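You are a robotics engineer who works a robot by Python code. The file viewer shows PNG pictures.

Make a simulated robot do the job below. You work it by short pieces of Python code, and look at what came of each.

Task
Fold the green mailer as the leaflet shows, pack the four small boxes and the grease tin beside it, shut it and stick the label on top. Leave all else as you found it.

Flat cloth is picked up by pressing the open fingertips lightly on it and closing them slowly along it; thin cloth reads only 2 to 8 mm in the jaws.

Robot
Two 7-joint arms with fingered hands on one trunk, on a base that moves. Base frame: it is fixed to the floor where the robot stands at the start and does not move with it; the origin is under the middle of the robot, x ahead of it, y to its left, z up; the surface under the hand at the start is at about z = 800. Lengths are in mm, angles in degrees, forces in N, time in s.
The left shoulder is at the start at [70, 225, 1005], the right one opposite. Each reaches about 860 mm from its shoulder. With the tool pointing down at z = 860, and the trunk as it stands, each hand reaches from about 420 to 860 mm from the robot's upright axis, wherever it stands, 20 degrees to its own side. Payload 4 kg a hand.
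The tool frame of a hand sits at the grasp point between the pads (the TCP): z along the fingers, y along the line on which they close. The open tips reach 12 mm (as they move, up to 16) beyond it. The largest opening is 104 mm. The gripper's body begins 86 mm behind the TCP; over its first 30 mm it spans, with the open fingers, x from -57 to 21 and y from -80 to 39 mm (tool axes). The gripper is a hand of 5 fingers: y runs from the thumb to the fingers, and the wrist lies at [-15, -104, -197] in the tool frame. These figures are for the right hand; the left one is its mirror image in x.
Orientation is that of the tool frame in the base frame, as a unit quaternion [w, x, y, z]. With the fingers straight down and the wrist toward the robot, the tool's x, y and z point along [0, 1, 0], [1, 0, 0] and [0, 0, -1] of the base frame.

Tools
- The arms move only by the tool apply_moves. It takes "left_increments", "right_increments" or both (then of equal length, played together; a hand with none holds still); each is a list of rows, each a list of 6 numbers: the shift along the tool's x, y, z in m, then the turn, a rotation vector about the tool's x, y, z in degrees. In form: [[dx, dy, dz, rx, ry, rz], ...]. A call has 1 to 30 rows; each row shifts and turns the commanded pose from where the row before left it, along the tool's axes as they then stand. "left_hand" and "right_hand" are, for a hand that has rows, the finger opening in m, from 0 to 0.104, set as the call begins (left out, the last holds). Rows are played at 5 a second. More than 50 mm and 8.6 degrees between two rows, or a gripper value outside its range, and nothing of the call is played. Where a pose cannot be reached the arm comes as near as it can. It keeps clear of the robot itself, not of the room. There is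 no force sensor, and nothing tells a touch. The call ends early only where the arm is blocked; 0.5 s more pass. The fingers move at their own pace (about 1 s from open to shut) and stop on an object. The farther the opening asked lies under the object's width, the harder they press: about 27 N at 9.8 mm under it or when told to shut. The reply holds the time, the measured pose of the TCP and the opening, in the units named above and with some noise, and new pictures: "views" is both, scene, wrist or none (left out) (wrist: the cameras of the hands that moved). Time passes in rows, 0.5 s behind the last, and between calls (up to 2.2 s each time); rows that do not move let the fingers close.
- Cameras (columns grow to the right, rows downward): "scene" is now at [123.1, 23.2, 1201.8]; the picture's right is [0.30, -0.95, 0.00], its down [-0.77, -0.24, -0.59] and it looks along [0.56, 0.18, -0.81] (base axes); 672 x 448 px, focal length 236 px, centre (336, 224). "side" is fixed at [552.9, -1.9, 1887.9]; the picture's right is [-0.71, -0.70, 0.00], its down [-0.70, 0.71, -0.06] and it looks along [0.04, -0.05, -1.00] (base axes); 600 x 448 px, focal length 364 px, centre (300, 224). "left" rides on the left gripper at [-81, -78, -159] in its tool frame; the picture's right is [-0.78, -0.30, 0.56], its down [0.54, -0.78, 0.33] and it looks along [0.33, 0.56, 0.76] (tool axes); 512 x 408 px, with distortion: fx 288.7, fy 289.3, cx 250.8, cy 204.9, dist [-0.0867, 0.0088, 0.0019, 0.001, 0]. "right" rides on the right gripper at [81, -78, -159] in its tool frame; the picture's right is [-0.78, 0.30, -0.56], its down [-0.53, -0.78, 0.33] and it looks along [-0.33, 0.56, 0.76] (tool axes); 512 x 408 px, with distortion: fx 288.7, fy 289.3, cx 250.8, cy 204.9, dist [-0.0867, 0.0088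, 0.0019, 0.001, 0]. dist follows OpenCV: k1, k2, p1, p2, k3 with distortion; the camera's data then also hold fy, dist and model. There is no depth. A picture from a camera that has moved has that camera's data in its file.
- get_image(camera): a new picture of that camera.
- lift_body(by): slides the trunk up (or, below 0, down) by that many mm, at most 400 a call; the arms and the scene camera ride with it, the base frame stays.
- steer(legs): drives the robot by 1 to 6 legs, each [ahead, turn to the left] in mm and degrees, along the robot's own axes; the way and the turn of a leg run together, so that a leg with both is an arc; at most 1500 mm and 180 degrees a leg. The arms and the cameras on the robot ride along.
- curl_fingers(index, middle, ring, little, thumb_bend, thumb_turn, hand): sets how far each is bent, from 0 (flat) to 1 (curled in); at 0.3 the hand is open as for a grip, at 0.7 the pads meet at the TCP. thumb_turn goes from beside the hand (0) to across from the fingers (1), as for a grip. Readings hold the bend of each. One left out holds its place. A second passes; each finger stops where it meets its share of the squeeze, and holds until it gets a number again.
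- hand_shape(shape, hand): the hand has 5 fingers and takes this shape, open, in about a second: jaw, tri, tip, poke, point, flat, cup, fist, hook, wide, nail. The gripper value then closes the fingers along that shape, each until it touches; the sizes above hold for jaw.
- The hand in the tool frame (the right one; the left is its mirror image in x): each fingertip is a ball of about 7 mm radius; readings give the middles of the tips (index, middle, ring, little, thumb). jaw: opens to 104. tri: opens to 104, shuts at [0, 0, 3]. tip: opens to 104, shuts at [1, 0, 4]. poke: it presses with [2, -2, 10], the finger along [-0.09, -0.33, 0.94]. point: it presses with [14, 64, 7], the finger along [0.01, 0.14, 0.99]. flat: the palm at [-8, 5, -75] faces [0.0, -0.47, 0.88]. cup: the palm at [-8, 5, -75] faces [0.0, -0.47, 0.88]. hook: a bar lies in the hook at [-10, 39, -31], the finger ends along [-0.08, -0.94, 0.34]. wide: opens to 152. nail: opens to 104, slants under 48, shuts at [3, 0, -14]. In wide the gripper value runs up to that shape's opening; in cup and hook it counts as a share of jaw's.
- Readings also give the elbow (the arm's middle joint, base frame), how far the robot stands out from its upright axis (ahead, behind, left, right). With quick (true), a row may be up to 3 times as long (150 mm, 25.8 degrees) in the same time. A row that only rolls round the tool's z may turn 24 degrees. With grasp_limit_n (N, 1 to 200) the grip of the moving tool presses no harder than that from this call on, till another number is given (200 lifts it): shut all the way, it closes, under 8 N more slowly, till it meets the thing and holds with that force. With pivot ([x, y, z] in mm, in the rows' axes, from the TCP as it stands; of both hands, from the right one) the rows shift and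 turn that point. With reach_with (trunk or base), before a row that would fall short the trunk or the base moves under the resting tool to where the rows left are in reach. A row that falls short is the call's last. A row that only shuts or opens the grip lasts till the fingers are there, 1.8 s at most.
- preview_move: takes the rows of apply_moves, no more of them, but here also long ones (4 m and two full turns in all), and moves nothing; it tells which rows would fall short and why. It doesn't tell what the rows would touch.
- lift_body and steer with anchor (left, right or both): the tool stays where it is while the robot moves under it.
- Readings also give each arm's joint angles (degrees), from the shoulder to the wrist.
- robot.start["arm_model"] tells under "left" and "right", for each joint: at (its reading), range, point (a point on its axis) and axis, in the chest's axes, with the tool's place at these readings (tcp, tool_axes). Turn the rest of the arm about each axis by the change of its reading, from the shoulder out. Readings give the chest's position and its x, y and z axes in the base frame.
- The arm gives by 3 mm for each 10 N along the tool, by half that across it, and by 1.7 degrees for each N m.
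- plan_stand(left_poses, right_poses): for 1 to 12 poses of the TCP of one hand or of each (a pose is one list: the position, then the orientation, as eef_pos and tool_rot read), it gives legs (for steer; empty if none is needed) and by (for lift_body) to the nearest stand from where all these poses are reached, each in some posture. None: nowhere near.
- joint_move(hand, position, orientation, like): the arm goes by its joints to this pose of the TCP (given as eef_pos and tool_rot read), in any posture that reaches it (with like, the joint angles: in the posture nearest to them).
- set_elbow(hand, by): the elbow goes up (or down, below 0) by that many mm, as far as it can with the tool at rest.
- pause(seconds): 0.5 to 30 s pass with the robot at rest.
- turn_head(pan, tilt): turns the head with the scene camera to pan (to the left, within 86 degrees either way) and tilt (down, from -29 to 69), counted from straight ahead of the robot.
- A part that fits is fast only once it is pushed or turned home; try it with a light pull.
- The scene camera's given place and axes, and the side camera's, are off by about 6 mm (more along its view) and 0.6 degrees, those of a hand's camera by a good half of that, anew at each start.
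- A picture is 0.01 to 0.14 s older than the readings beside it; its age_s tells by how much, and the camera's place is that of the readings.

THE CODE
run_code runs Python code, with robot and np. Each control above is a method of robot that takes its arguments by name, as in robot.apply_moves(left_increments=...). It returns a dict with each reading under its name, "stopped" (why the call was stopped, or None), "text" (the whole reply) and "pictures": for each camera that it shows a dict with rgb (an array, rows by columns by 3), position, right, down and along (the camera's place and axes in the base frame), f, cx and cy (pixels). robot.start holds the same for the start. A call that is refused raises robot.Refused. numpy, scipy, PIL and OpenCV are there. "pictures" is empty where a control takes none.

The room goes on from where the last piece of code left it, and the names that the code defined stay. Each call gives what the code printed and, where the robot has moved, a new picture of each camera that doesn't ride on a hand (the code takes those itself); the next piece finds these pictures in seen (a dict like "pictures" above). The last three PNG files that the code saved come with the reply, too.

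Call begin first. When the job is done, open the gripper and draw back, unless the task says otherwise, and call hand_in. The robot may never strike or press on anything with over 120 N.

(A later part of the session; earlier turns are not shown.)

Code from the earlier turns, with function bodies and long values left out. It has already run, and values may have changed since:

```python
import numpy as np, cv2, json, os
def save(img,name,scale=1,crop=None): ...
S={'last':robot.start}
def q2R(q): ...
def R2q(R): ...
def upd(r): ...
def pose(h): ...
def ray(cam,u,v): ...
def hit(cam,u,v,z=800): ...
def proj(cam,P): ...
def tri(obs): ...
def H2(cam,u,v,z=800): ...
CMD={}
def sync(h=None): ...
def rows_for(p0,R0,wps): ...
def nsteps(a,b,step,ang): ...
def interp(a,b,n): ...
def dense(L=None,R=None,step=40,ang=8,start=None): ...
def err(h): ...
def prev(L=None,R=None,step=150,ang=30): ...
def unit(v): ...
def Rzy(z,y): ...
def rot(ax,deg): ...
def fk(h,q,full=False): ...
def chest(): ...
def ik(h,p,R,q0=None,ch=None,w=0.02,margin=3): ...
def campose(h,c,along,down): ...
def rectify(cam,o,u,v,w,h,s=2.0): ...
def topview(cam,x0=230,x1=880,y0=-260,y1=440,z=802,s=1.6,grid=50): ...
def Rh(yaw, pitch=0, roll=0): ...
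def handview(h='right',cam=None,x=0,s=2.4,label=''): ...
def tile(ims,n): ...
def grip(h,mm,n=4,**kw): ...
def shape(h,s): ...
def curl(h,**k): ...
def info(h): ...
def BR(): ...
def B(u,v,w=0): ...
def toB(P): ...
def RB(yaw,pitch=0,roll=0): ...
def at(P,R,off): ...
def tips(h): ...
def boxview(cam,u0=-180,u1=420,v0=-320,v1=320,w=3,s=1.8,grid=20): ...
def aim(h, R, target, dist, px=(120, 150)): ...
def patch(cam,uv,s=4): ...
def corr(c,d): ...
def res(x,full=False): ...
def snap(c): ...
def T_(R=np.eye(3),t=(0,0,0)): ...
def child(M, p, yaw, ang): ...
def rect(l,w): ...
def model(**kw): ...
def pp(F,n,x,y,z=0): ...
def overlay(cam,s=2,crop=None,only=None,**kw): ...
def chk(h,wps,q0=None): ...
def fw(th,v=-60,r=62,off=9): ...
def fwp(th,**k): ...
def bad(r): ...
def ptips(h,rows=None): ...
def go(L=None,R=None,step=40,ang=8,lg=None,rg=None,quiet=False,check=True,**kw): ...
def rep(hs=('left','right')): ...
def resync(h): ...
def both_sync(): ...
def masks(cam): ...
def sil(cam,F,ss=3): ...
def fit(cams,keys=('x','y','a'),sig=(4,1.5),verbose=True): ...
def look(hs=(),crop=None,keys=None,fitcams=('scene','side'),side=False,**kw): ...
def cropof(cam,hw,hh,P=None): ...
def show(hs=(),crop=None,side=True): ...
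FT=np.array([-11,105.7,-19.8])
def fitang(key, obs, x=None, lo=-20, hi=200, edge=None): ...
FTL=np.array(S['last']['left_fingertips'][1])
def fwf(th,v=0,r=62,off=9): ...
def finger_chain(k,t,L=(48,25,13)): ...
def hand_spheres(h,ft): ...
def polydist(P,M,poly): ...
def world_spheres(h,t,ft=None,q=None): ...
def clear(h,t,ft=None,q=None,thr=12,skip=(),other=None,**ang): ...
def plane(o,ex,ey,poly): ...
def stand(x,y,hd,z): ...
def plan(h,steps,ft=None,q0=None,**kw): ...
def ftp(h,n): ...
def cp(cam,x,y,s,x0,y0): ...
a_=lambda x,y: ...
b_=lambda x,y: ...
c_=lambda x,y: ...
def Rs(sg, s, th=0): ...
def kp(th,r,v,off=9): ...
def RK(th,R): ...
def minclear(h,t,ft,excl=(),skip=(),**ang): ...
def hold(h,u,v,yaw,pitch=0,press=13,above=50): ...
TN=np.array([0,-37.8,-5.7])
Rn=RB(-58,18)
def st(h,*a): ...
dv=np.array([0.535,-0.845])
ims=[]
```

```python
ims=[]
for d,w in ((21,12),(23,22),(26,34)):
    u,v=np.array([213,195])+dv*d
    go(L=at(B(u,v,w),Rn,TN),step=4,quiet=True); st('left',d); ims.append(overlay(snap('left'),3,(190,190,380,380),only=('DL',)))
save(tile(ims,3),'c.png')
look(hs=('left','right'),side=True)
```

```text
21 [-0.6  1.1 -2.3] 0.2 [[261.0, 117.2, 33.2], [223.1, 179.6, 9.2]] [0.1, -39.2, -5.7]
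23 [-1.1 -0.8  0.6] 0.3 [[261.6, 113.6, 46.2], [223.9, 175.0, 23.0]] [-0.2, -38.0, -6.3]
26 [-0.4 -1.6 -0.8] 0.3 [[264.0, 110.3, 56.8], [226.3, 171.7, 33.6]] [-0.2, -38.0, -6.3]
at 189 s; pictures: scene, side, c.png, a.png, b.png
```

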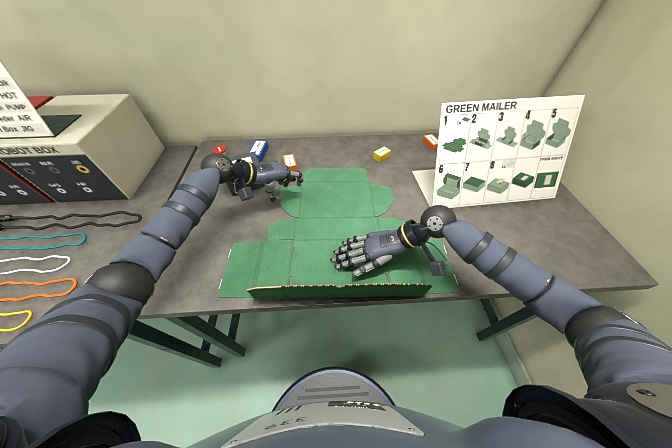

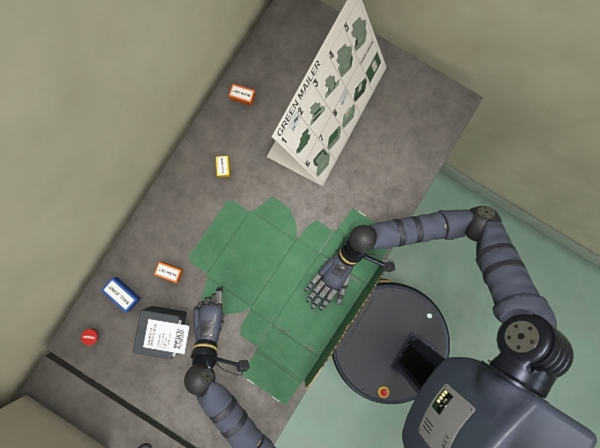

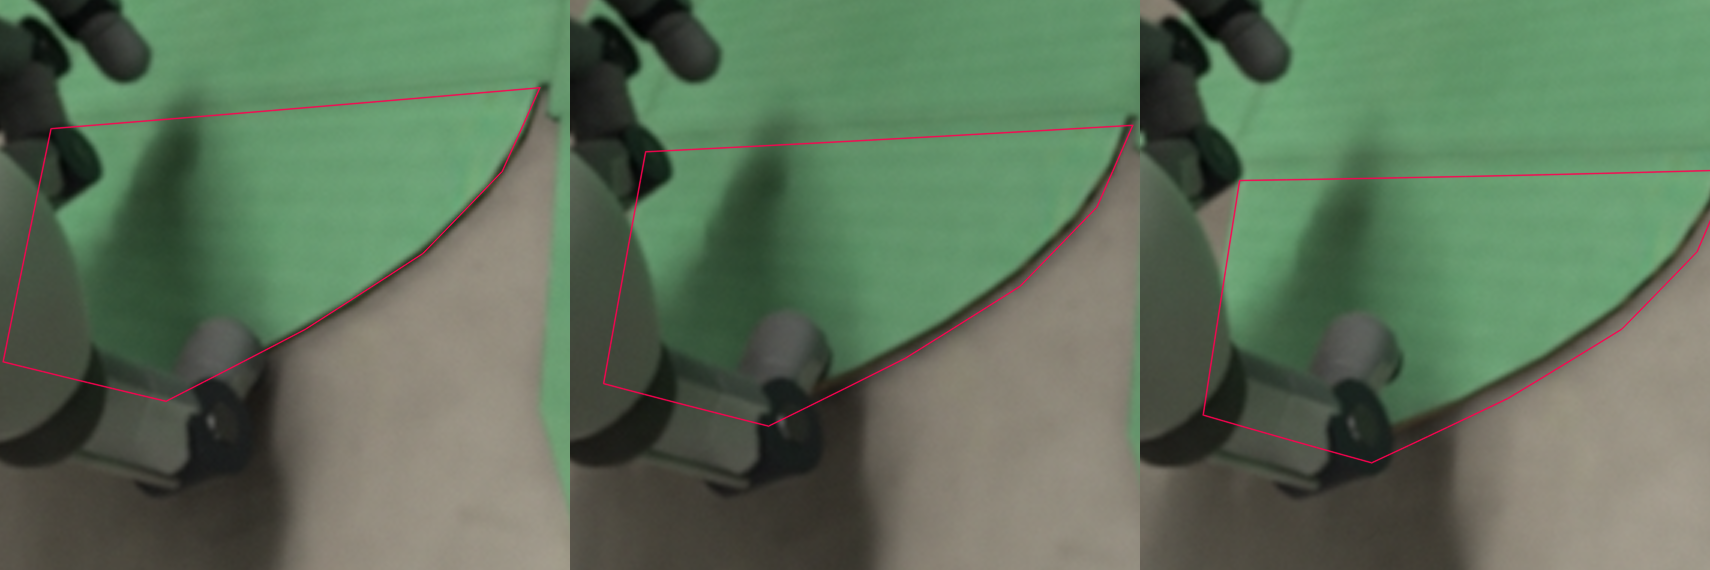

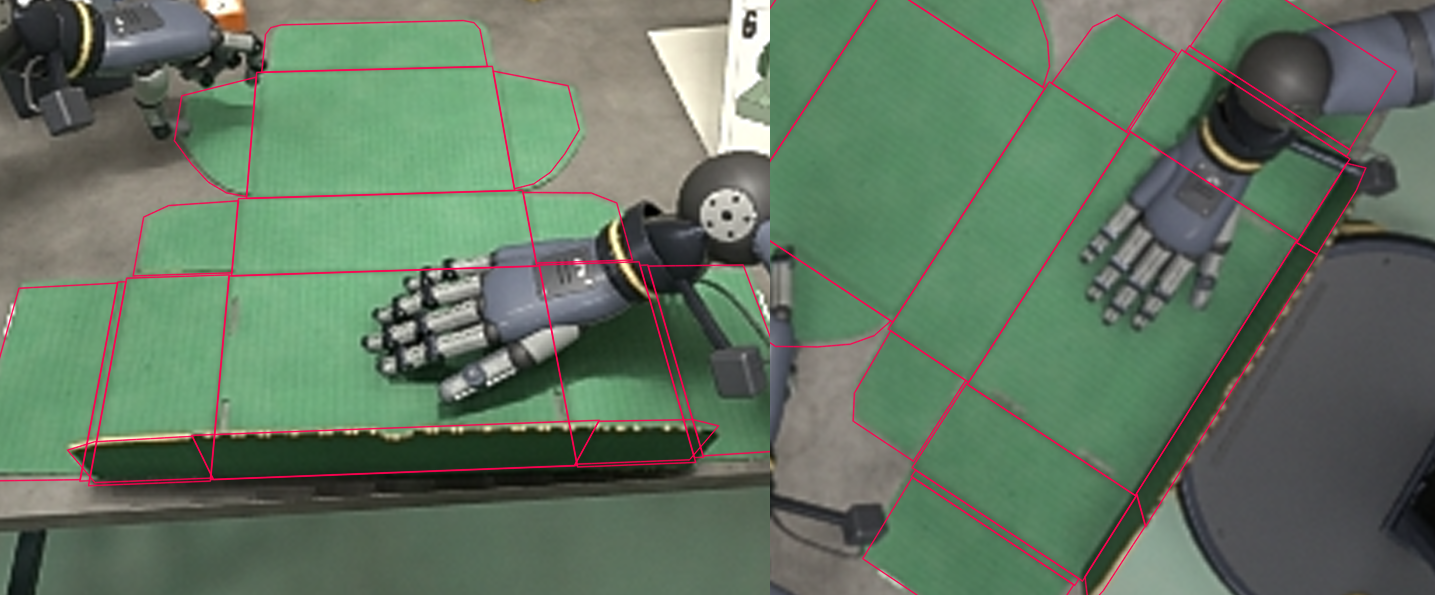

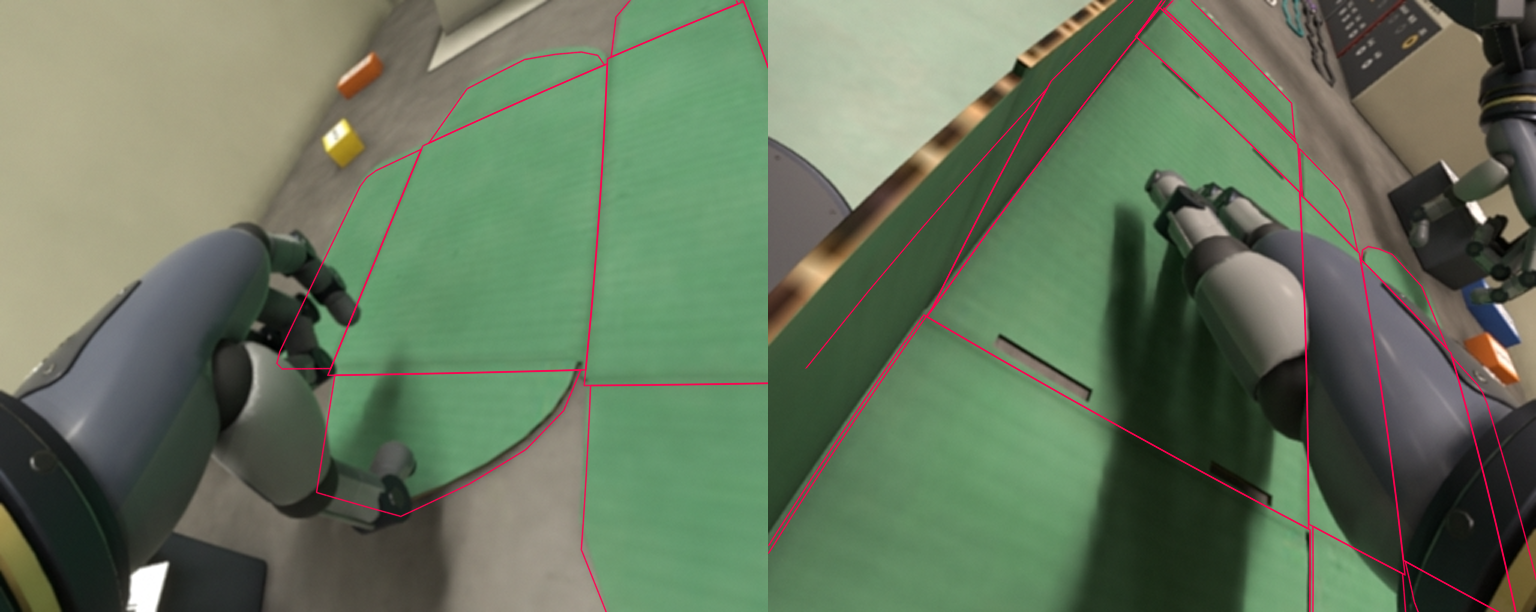

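```python
go(L=[at(B(200,210,70),Rn,TN),at(B(120,260,130),RB(-60,18),TN)])
curl('left',index=0,middle=0,ring=0,little=0,thumb_bend=0.7,thumb_turn=1.0); upd(robot.pause(seconds=1.5)); info('left')
go(R=at(B(15,10,25),RB(90,5),FT),step=10); go(R=at(B(15,-20,150),RB(80,5),FT))
shape('right','jaw'); grip('right',50,4); info('right')
look(keys=('x','y','a'),side=True)
TP=(B(-86,40,58),RB(0,0))
plan('right',[((B(-86,40,120),RB(0,0)),{}),(TP,{})])
prev(R=[(B(-60,-20,140),RB(25,0)),(B(-86,40,120),RB(0,0)),TP]);
```

```text
left B [137.5 229.8 136.3] err [-1.3  2.4  0. ] 0.2 gap 59.9 q [ 41  50 -32  98  92 -62 -35]
fingers 92.5 [0.0, 0.25, 0.3, 0.43, 0.71, 1.0] [[-11.9, 96.8, -25.8], [10.3, 69.3, -7.5], [30.7, 61.0, -11.7], [46.4, 47.7, -26.1], [-0.8, -7.5, 2.8]]
right B [  4.1 -93.8  -3.3] err [ 0.1 -0.2  0.6] 0.3 gap 0.0 q [ 31  45 -45 108  84 -68 -49]
right B [ -13.5 -120.8  123. ] err [ 0.3 -0.7  1.9] 0.2 gap 0.0 q [ 37  55 -36 124  89 -73 -27]
jaw 50.1 [0.51, 0.51, 0.51, 0.5, 0.5, 1.0] [[6.5, 31.7, 4.1], [-11.0, 32.2, 4.0], [-26.8, 33.5, -0.2], [-41.8, 35.5, -12.6], [0.1, -33.1, 4.0]]
fit {'x': 391.3, 'y': 75.1, 'a': 10.8}
[-86  40 120] [  83   11  -94  136   49 -112  120]  
[-86  40  58] [  78   11 -104  133   39 -107  122]  
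every row is in reach
right fingertips at the last pose, as now bent (base frame): [[330.0, 110.0, 854.0], [333.0, 93.0, 854.0], [337.0, 78.0, 858.0], [341.0, 64.0, 870.0], [267.0, 92.0, 855.0]]
at 199 s; pictures: scene, side, a.png
```

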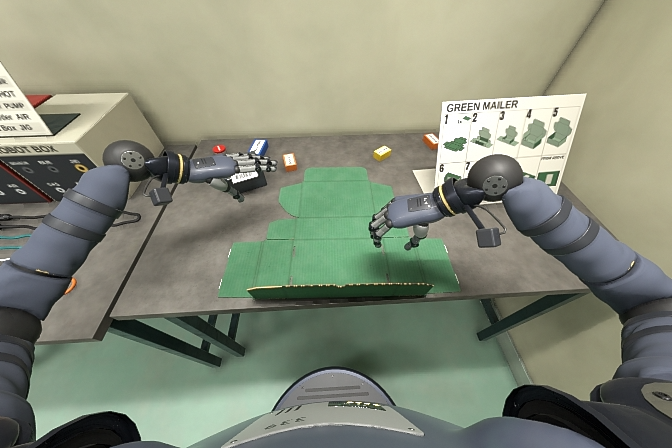

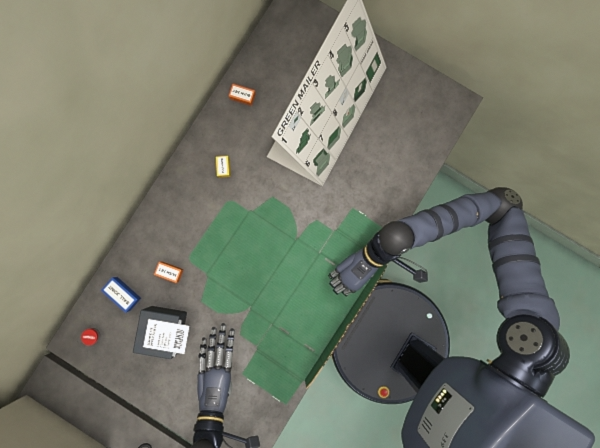

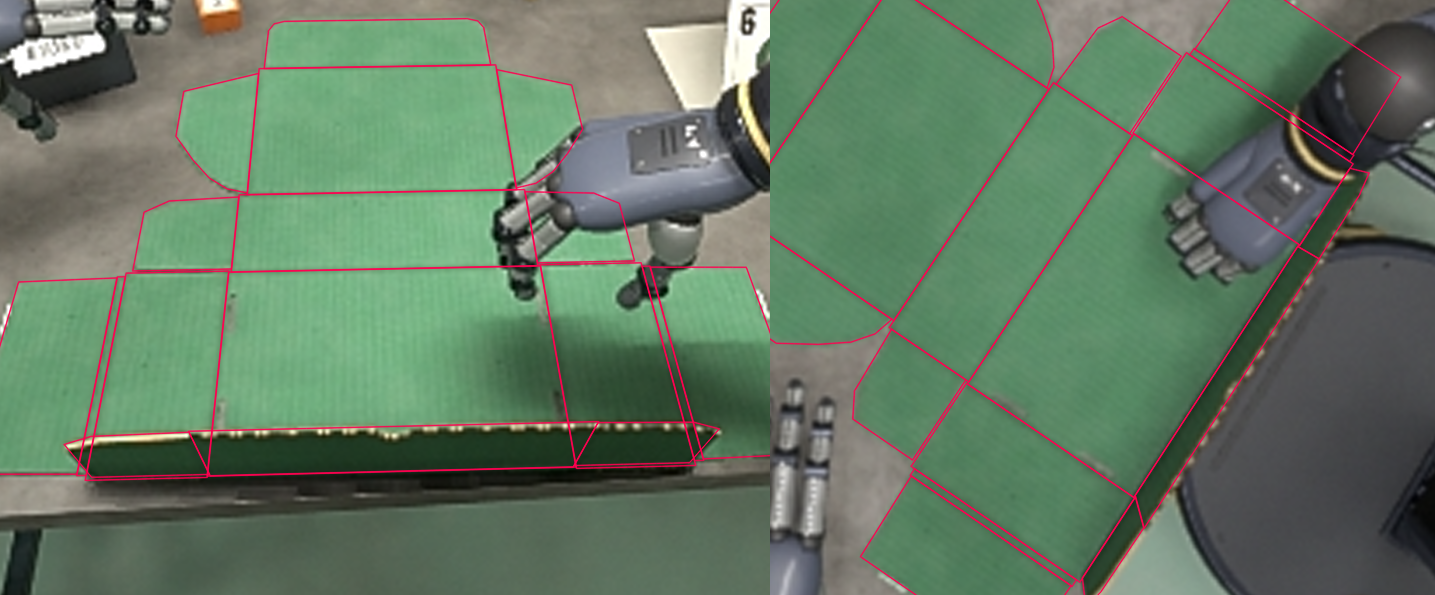

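```python
go(R=[(B(-60,-20,140),RB(25,0)),(B(-86.5,40,120),RB(0,0))])
go(R=(B(-86.5,40,58),RB(0,0)),step=15)
grip('right',0,6,grasp_limit_n=12); info('right'); rep(['right'])
P0=CMD['right']
def rigid(t,origin,R,shift=(0,0,0)): return (origin+R@(t[0]-origin)+np.array(shift,float),R@t[1])
Rr=rot(BR()[:,0],6)@rot(BR()[:,1],2)
P1=rigid(P0,B(-84.5,0,0),Rr,(0,0,38))
go(R=P1,step=6,ang=2); info('right'); info('left')
look(hs=('left','right'),side=True)
```

```text
right B [-86.8  41.3 120.5] err [-0.3  1.3  0.5] 0.0 gap 50.1 q [  79   11  -92  136   47 -115  117]
right B [-87.1  41.2  58.2] err [-0.6  1.2  0.2] 0.0 gap 50.1 q [  80   10 -106  132   40 -106  124]
jaw 0.1 [0.69, 0.71, 0.71, 0.72, 0.69, 1.0] [[6.1, 4.2, 4.0], [-10.8, 4.9, 2.9], [-28.3, 3.9, -0.1], [-42.7, 2.1, -12.4], [0.3, -8.7, 3.0]]
right B [-87.1  41.4  58.5] err [-0.6  1.4  0.5] 0.2 gap 0.1 q [  80   10 -106  132   40 -106  124]
right B [-84.6  34.1 100.7] err [-0.2  0.4  0.8] 0.2 gap 0.1 q [  85   16 -102  138   45 -100  125]
jaw 0.1 [0.68, 0.71, 0.71, 0.72, 0.69, 1.0] [[6.1, 4.2, 4.0], [-10.8, 4.9, 2.9], [-27.9, 3.2, -0.7], [-43.4, 1.3, -11.7], [0.3, -8.7, 3.0]]
fingers 102.1 [0.0, 0.0, 0.0, 0.0, 0.32, 1.0] [[-11.9, 96.8, -25.8], [10.7, 105.0, -19.0], [32.7, 99.0, -24.4], [53.2, 76.3, -37.0], [1.9, -14.3, 6.4]]
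at 208 s; pictures: scene, side, a.png, b.png
```

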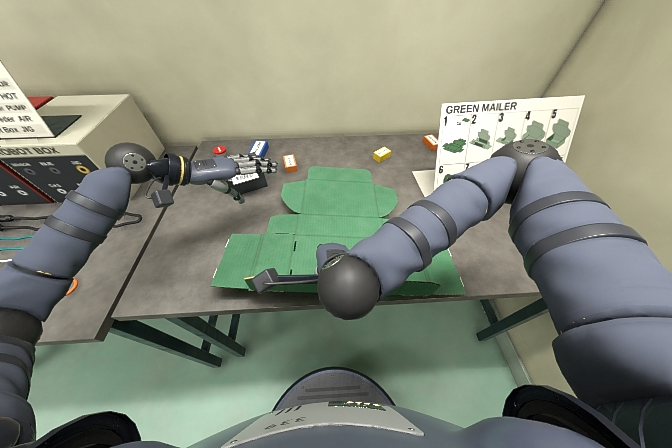

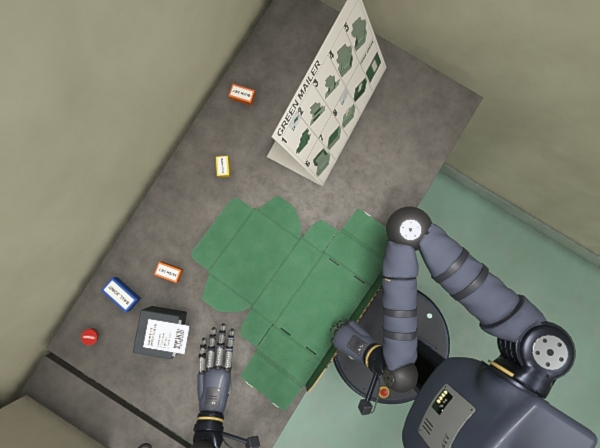

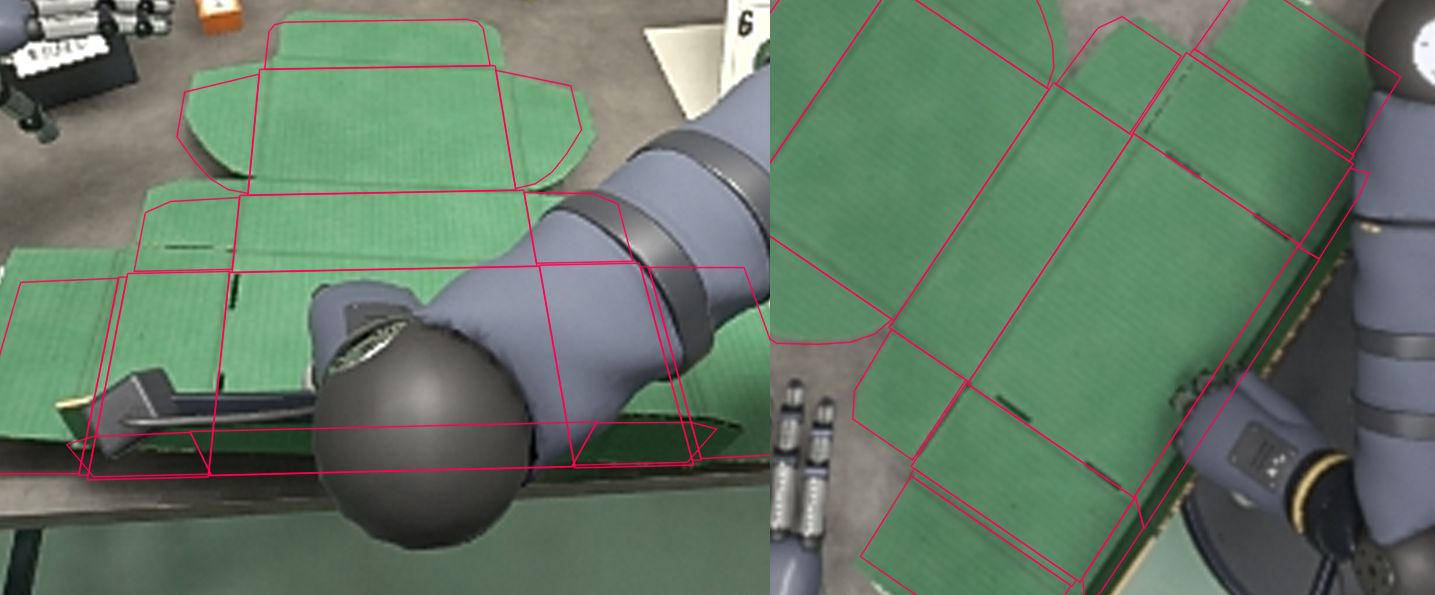

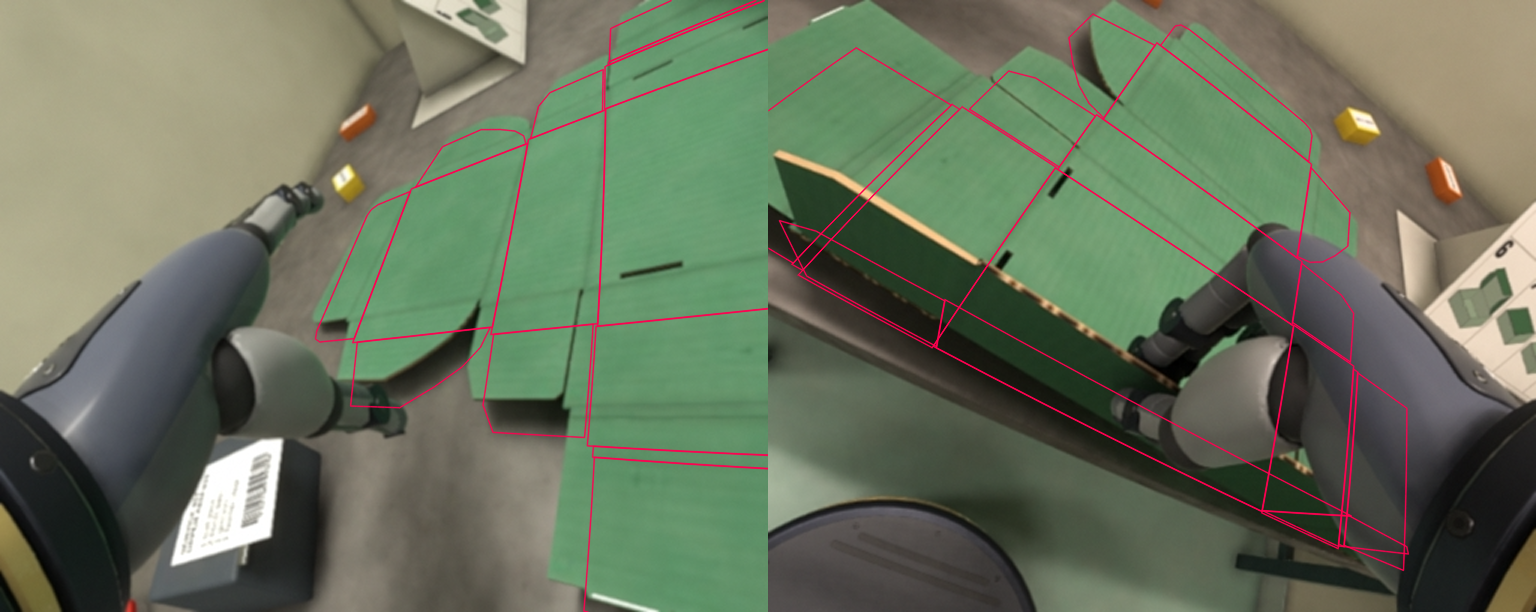

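```python
im=S['im']; x0,y0,_,_=cropof(im['scene'],110,85)
def sp(x,y): x0,y0,_,_=cropof(S['im']['scene'],110,85); return cp(S['im']['scene'],x,y,3.5,x0,y0)
def dp(x,y): x0,y0,_,_=cropof(S['im']['side'],95,85); return cp(S['im']['side'],x-770,y,3.5,x0,y0)
def lp(x,y): return cp(S['im']['left'],x,y,1.5,0,0)
def rp(x,y): return cp(S['im']['right'],x-768,y,1.5,0,0)
for n,o in dict(flap=[lp(388,379),sp(186,113),rp(1092,24)],side=[lp(549,580),sp(14,248),rp(870,1)]).items():
    P,e=tri(o); print(n,toB(P),e)
curl('left',thumb_bend=0.8,thumb_turn=1.0); upd(robot.pause(seconds=2.5)); info('left')
save(handview('left',snap('scene'),s=4),'a.png'); save(snap('left')['rgb'],'b.png',1.5)
```

```text
flap [238.79 174.7   26.4 ] [2.6, 2.5, 1.0]
side [ 83.11 286.96  41.6 ] [0.9, 0.3, 1.2]
fingers 78.6 [0.0, 0.0, 0.0, 0.0, 0.87, 0.76] [[-11.9, 96.8, -25.8], [10.7, 105.0, -19.0], [32.7, 99.0, -24.4], [53.2, 76.3, -37.0], [-12.5, 5.1, -1.7]]
at 213 s; pictures: scene, side, a.png, b.png
```

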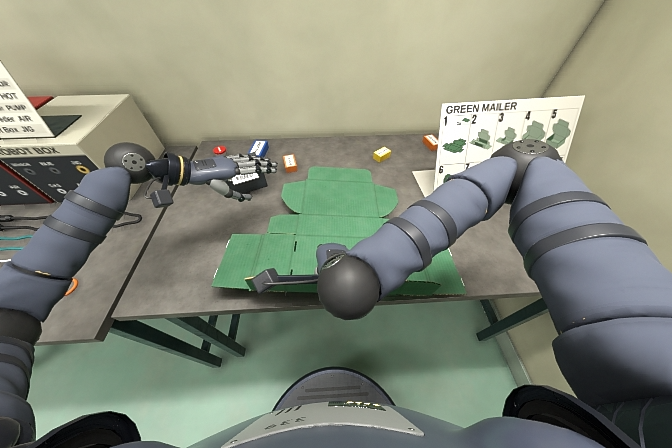

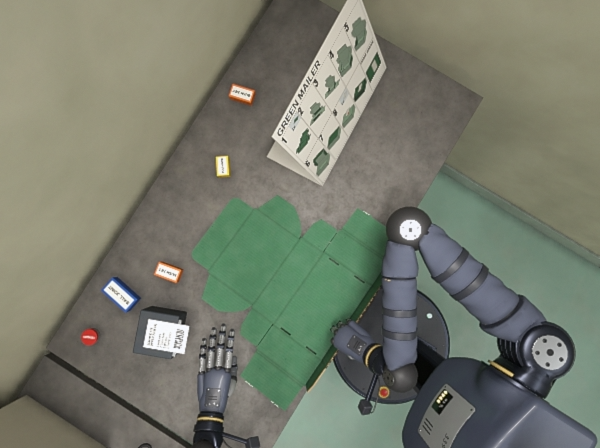

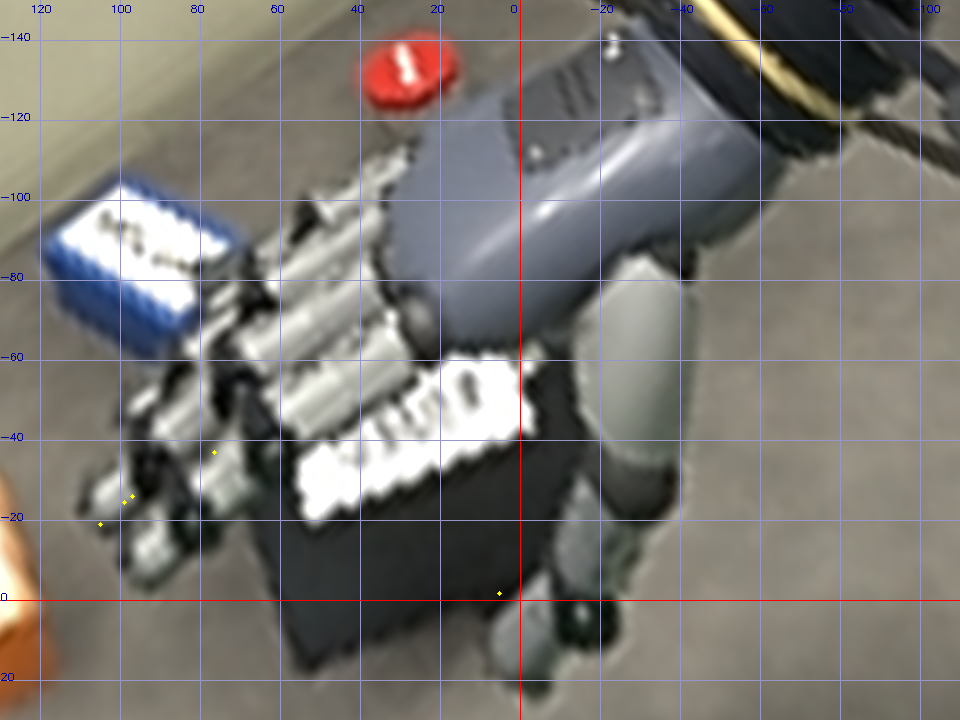

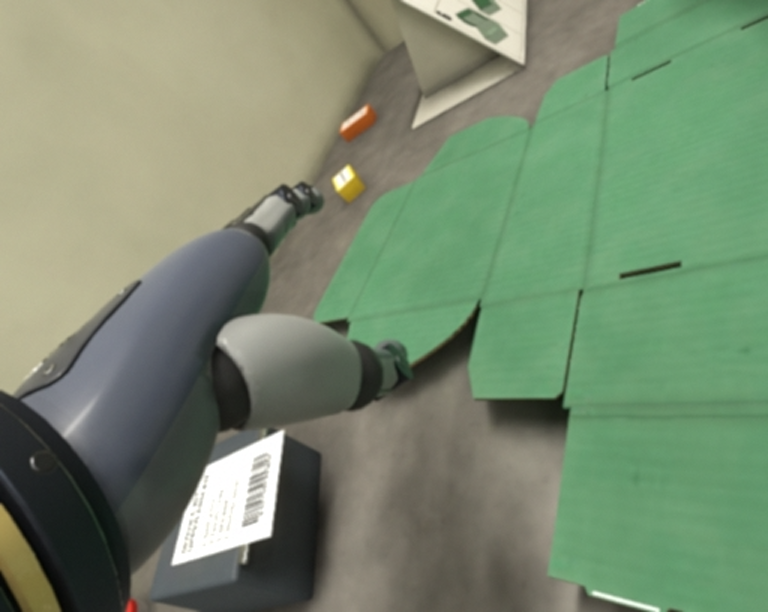

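```python
Rr=rot(BR()[:,0],8)@rot(BR()[:,1],1)
go(R=rigid(P0,B(-84.5,0,0),Rr,(0,0,46)),step=6,ang=2)
info('left'); TS=np.array(S['last']['left_fingertips'][4]); Rt=RB(-62,27)
plan('left',[(at(B(200,205,70),Rt,TS),{}),(at(B(205,200,13),Rt,TS),{}),(at(B(238,135,13),Rt,TS),{})],thr=15)
go(L=[at(B(195,210,80),Rt,TS)]); go(L=at(B(205,198,13),Rt,TS),step=15); st('left')
look(hs=('left','right'),side=True)
```

```text
right B [-86.4  32.8 108.9] err [-0.9  1.2 -0.1] 0.4 gap 0.1 q [  86   17 -101  140   44 -100  126]
fingers 79.3 [0.0, 0.0, 0.0, 0.0, 0.91, 0.67] [[-11.9, 96.8, -25.8], [10.7, 105.0, -19.0], [32.7, 99.0, -24.4], [53.2, 76.3, -37.0], [-19.7, 4.6, -2.7]]
[216 217  66] [ 42  34 -30  70  99 -60 -63]  
[221 212   9] [ 40  29 -30  61 100 -59 -73]  table:thumbT+5,thumbM+11
[254 147   9] [ 46  21 -34  54  96 -55 -72]  LID:thumbT+12 DL:thumbT+3,thumbM+9 table:thumbT+5,thumbM+11
left B [211.  221.6  76.3] err [-0.1 -0.2  0.8] 0.2 gap 77.9 q [ 42  36 -31  72  99 -60 -62]
left B [219.8 209.4   9.4] err [-1.2 -0.4  0.9] 0.1 gap 77.6 q [ 40  30 -30  62  99 -58 -72]
[-1.2 -0.4  0.9] 0.1 [[244.4, 137.8, 76.2], [195.0, 191.5, 17.7]] [-30.3, 7.4, -5.5]
at 217 s; pictures: scene, side, a.png, b.png
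```

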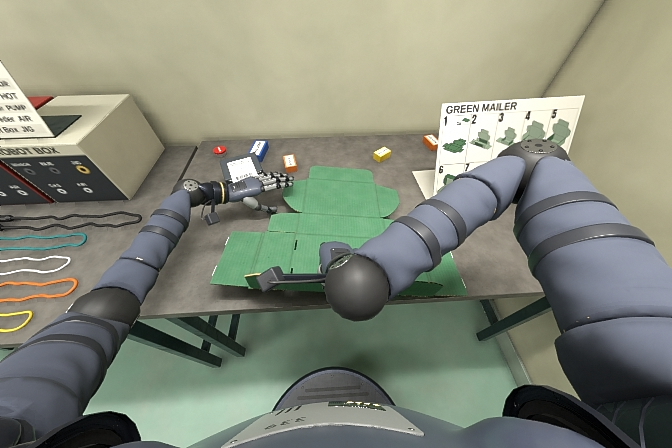

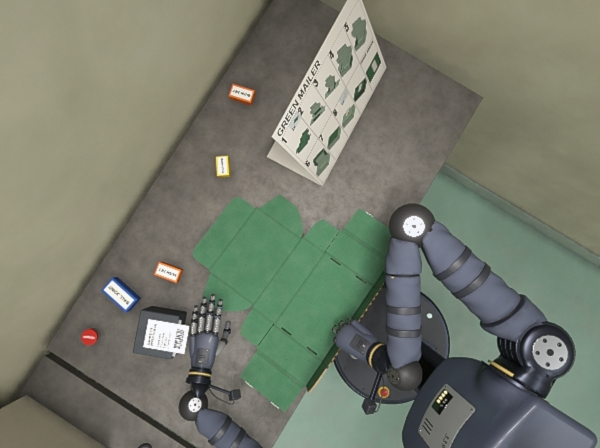

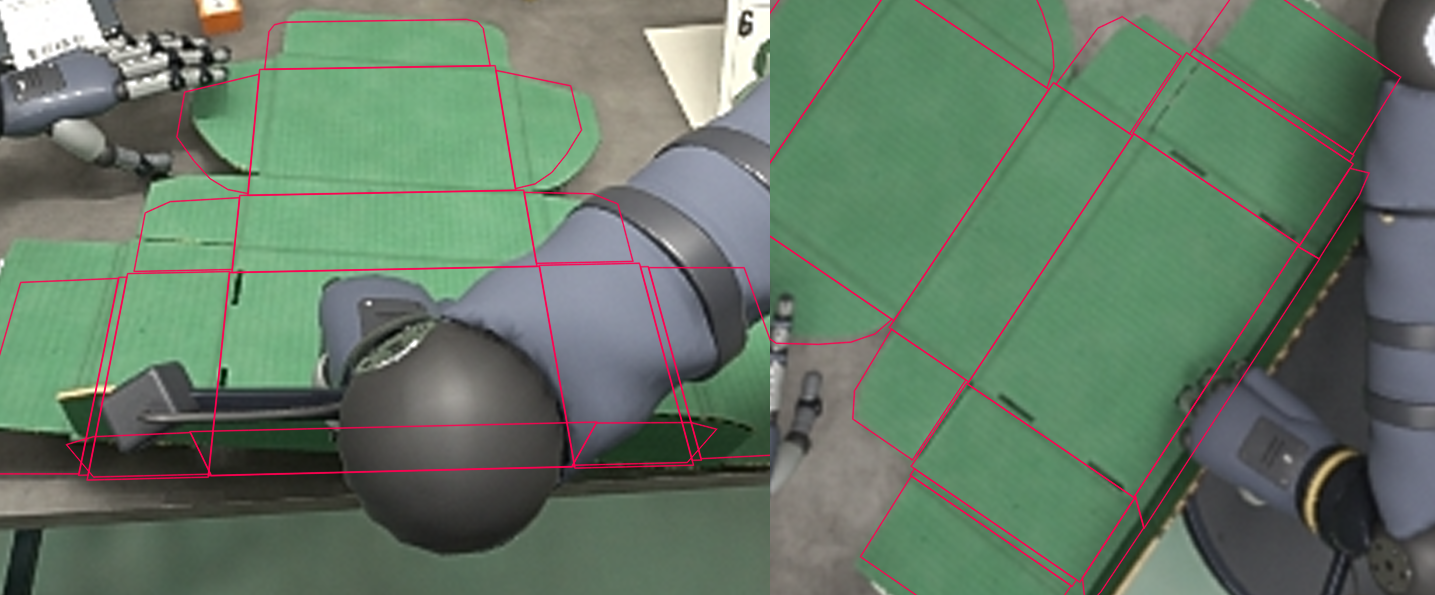

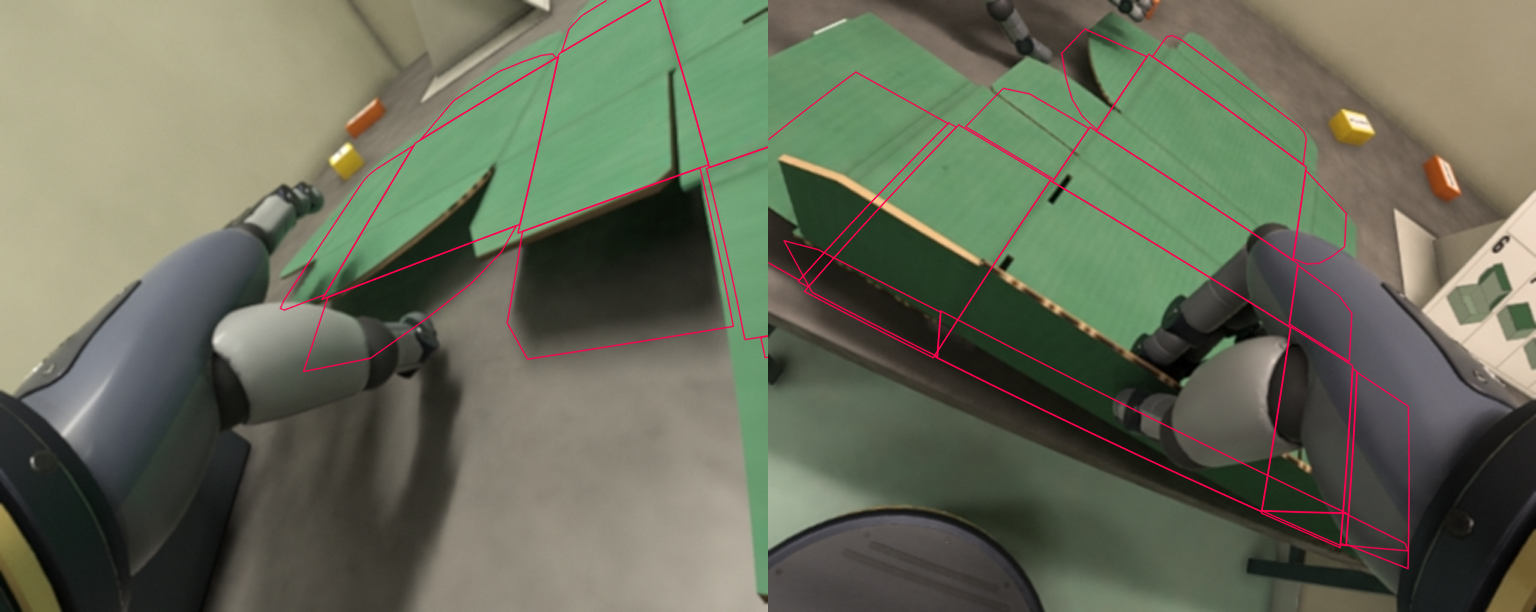

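```python
for i in range(4):
    upd(robot.pause(seconds=2)); print(S['last']['left_bend'],S['last']['left_fingertips'][4],toB(tips('left'))[4])
print(S['last']['text'])
```

```text
[0.0, 0.0, 0.0, 0.0, 0.89, 0.5] [-38.1, 4.7, -6.8] [186.92 190.47  17.6 ]
[0.0, 0.0, 0.0, 0.0, 0.88, 0.42] [-45.8, 5.6, -10.9] [179.61 187.69  21.77]
[0.0, 0.0, 0.0, 0.0, 0.89, 0.34] [-53.7, 7.6, -14.8] [172.66 184.06  26.15]
[0.0, 0.0, 0.0, 0.0, 0.87, 0.27] [-58.4, 9.2, -19.8] [168.11 182.5   31.34]
time_s: 225.3
left_eef_pos: [568.1, 322.0, 809.5]
left_tool_rot: [0.219, 0.917, 0.323, 0.077]
left_finger_gap: 84.6
left_shape: fingers
left_bend: [0.0, 0.0, 0.0, 0.0, 0.87, 0.27]
left_fingertips: [[-11.9, 96.8, -25.8], [10.7, 105.0, -19.0], [32.7, 99.0, -24.4], [53.2, 76.3, -37.0], [-58.4, 9.2, -19.8]]
left_joint angles: [40.1, 29.5, -30.5, 62.2, 99.2, -58.5, -71.8]
left_elbow: [157.5, 441.3, 950.2]
right_eef_pos: [301.0, 90.5, 909.6]
right_tool_rot: [-0.062, 0.638, 0.767, 0.035]
right_finger_gap: 0.1
right_shape: jaw
right_bend: [0.69, 0.71, 0.71, 0.71, 0.7, 1.0]
right_fingertips: [[5.1, 3.9, 4.2], [-10.8, 4.9, 2.9], [-27.5, 4.2, -0.1], [-44.2, 3.0, -12.7], [-0.7, -8.2, 3.2]]
right_joint angles: [85.5, 17.6, -100.9, 140.0, 44.3, -100.3, 125.7]
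right_elbow: [417.6, -203.1, 1131.8]
trunk travel left (down, up): [-657.0, 283.0]
robot x, y, heading: [-24.3, 18.8, 12.3]
stands out: [729.0, 270.0, 455.0, 379.0]
chest position: [-28.0, 16.1, 1162.9]
chest axes: [[0.9773, 0.2119, -0.0002], [-0.2119, 0.9773, -0.0001], [0.0002, 0.0001, 1.0]]
head pan, tilt: [-3.0, 52.1]
at 225 s; pictures: scene, side
```

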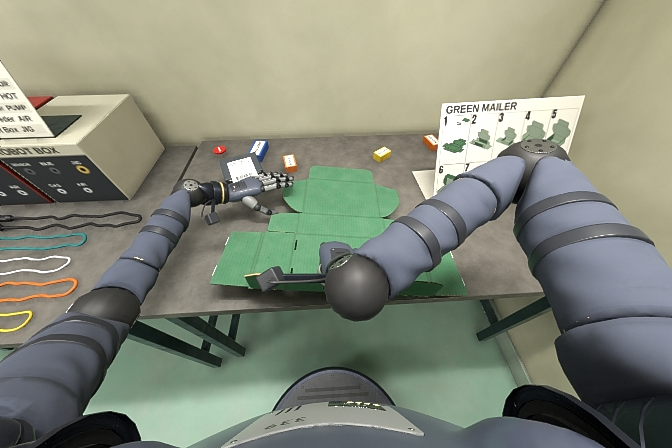

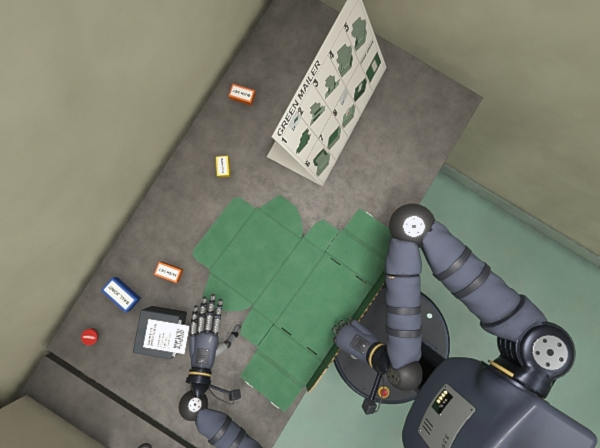

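```python
p,R=CMD['left']; go(L=[(p+BR()@np.array([0,35,15]),R),(p+BR()@np.array([-25,60,90]),R)],step=20)
shape('left','jaw'); upd(robot.pause(seconds=1)); info('left')
curl('left',index=0,middle=0,ring=0,little=0,thumb_bend=0.75,thumb_turn=1.0)
for i in range(5):
    upd(robot.pause(seconds=2)); print(S['last']['left_bend'],S['last']['left_fingertips'][4])
```

```text
left B [197.3 269.8  98.1] err [ 1.3 -0.  -0.4] 0.1 gap 82.9 q [ 41  41 -27  74 103 -65 -63]
jaw 103.8 [0.3, 0.3, 0.3, 0.3, 0.29, 0.97] [[-6.2, 58.9, 3.1], [10.8, 60.3, 3.9], [28.3, 59.4, 0.1], [42.1, 57.4, -18.5], [-0.1, -60.2, 1.9]]
[0.0, 0.0, 0.0, 0.0, 0.84, 0.82] [-6.1, -0.1, 0.5]
[0.0, 0.0, 0.0, 0.0, 0.84, 0.82] [-6.1, -0.1, 0.5]
[0.0, 0.0, 0.0, 0.0, 0.84, 0.82] [-6.1, -0.1, 0.5]
[0.0, 0.0, 0.0, 0.0, 0.84, 0.82] [-6.1, -0.1, 0.5]
[0.0, 0.0, 0.0, 0.0, 0.84, 0.82] [-6.1, -0.1, 0.5]
at 240 s; pictures: scene, side
```

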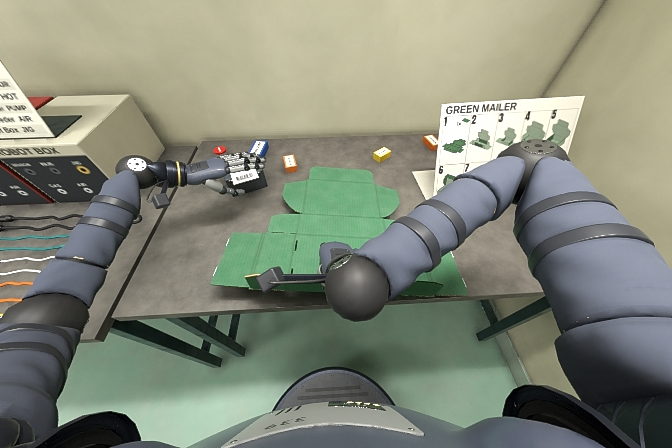

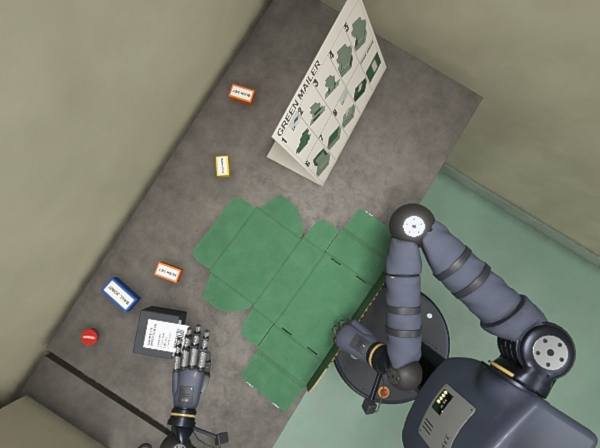

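```python
TS=np.array(S['last']['left_fingertips'][4])
go(L=[at(B(200,215,70),Rt,TS)]); go(L=at(B(203,198,12),Rt,TS),step=15); st('left')
go(L=at(B(232,135,12),Rt,TS),step=10); st('left')
c1=snap('left')
go(R=(P0[0]+np.array([0,0,1.0]),P0[1]),step=6,ang=2)
grip('right',50,4,grasp_limit_n=200)
go(R=(B(-86.5,40,120),RB(0,0)),step=20)
look(hs=('left','right'),side=True); st('left')
save(c1['rgb'],'c.png',1.5)
```

```text
left B [206.3 218.9  69.1] err [ 1.   0.9 -1.4] 0.2 gap 84.9 q [ 41  36 -31  73  99 -59 -61]
left B [209.1 200.7  11.5] err [ 0.8 -0.3 -1. ] 0.1 gap 84.9 q [ 38  31 -31  67  99 -57 -69]
[ 0.8 -0.3 -1. ] 0.1 [[233.6, 129.7, 77.0], [203.8, 197.7, 11.0]] [-6.1, -0.1, 0.5]
left B [237.1 135.4  14.6] err [-0.3 -2.6  2.1] 0.1 gap 90.8 q [ 43  23 -35  62  94 -54 -66]
[-0.3 -2.6  2.1] 0.1 [[261.4, 64.5, 80.3], [229.3, 136.3, 10.2]] [-6.4, -5.9, 1.9]
right B [-86.6  39.6  58.2] err [-0.1 -0.4 -0.8] 0.2 gap 0.1 q [  82   10 -109  132   41 -103  126]
right B [-87.6  39.9 120. ] err [-1.1 -0.1  0. ] 0.3 gap 49.6 q [  92    9 -102  136   54 -104  127]
[-0.1 -1.6  0. ] 0.1 [[261.7, 65.5, 78.1], [230.0, 134.3, 10.1]] [-7.4, -2.5, 1.4]
at 251 s; pictures: scene, side, a.png, b.png, c.png
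```

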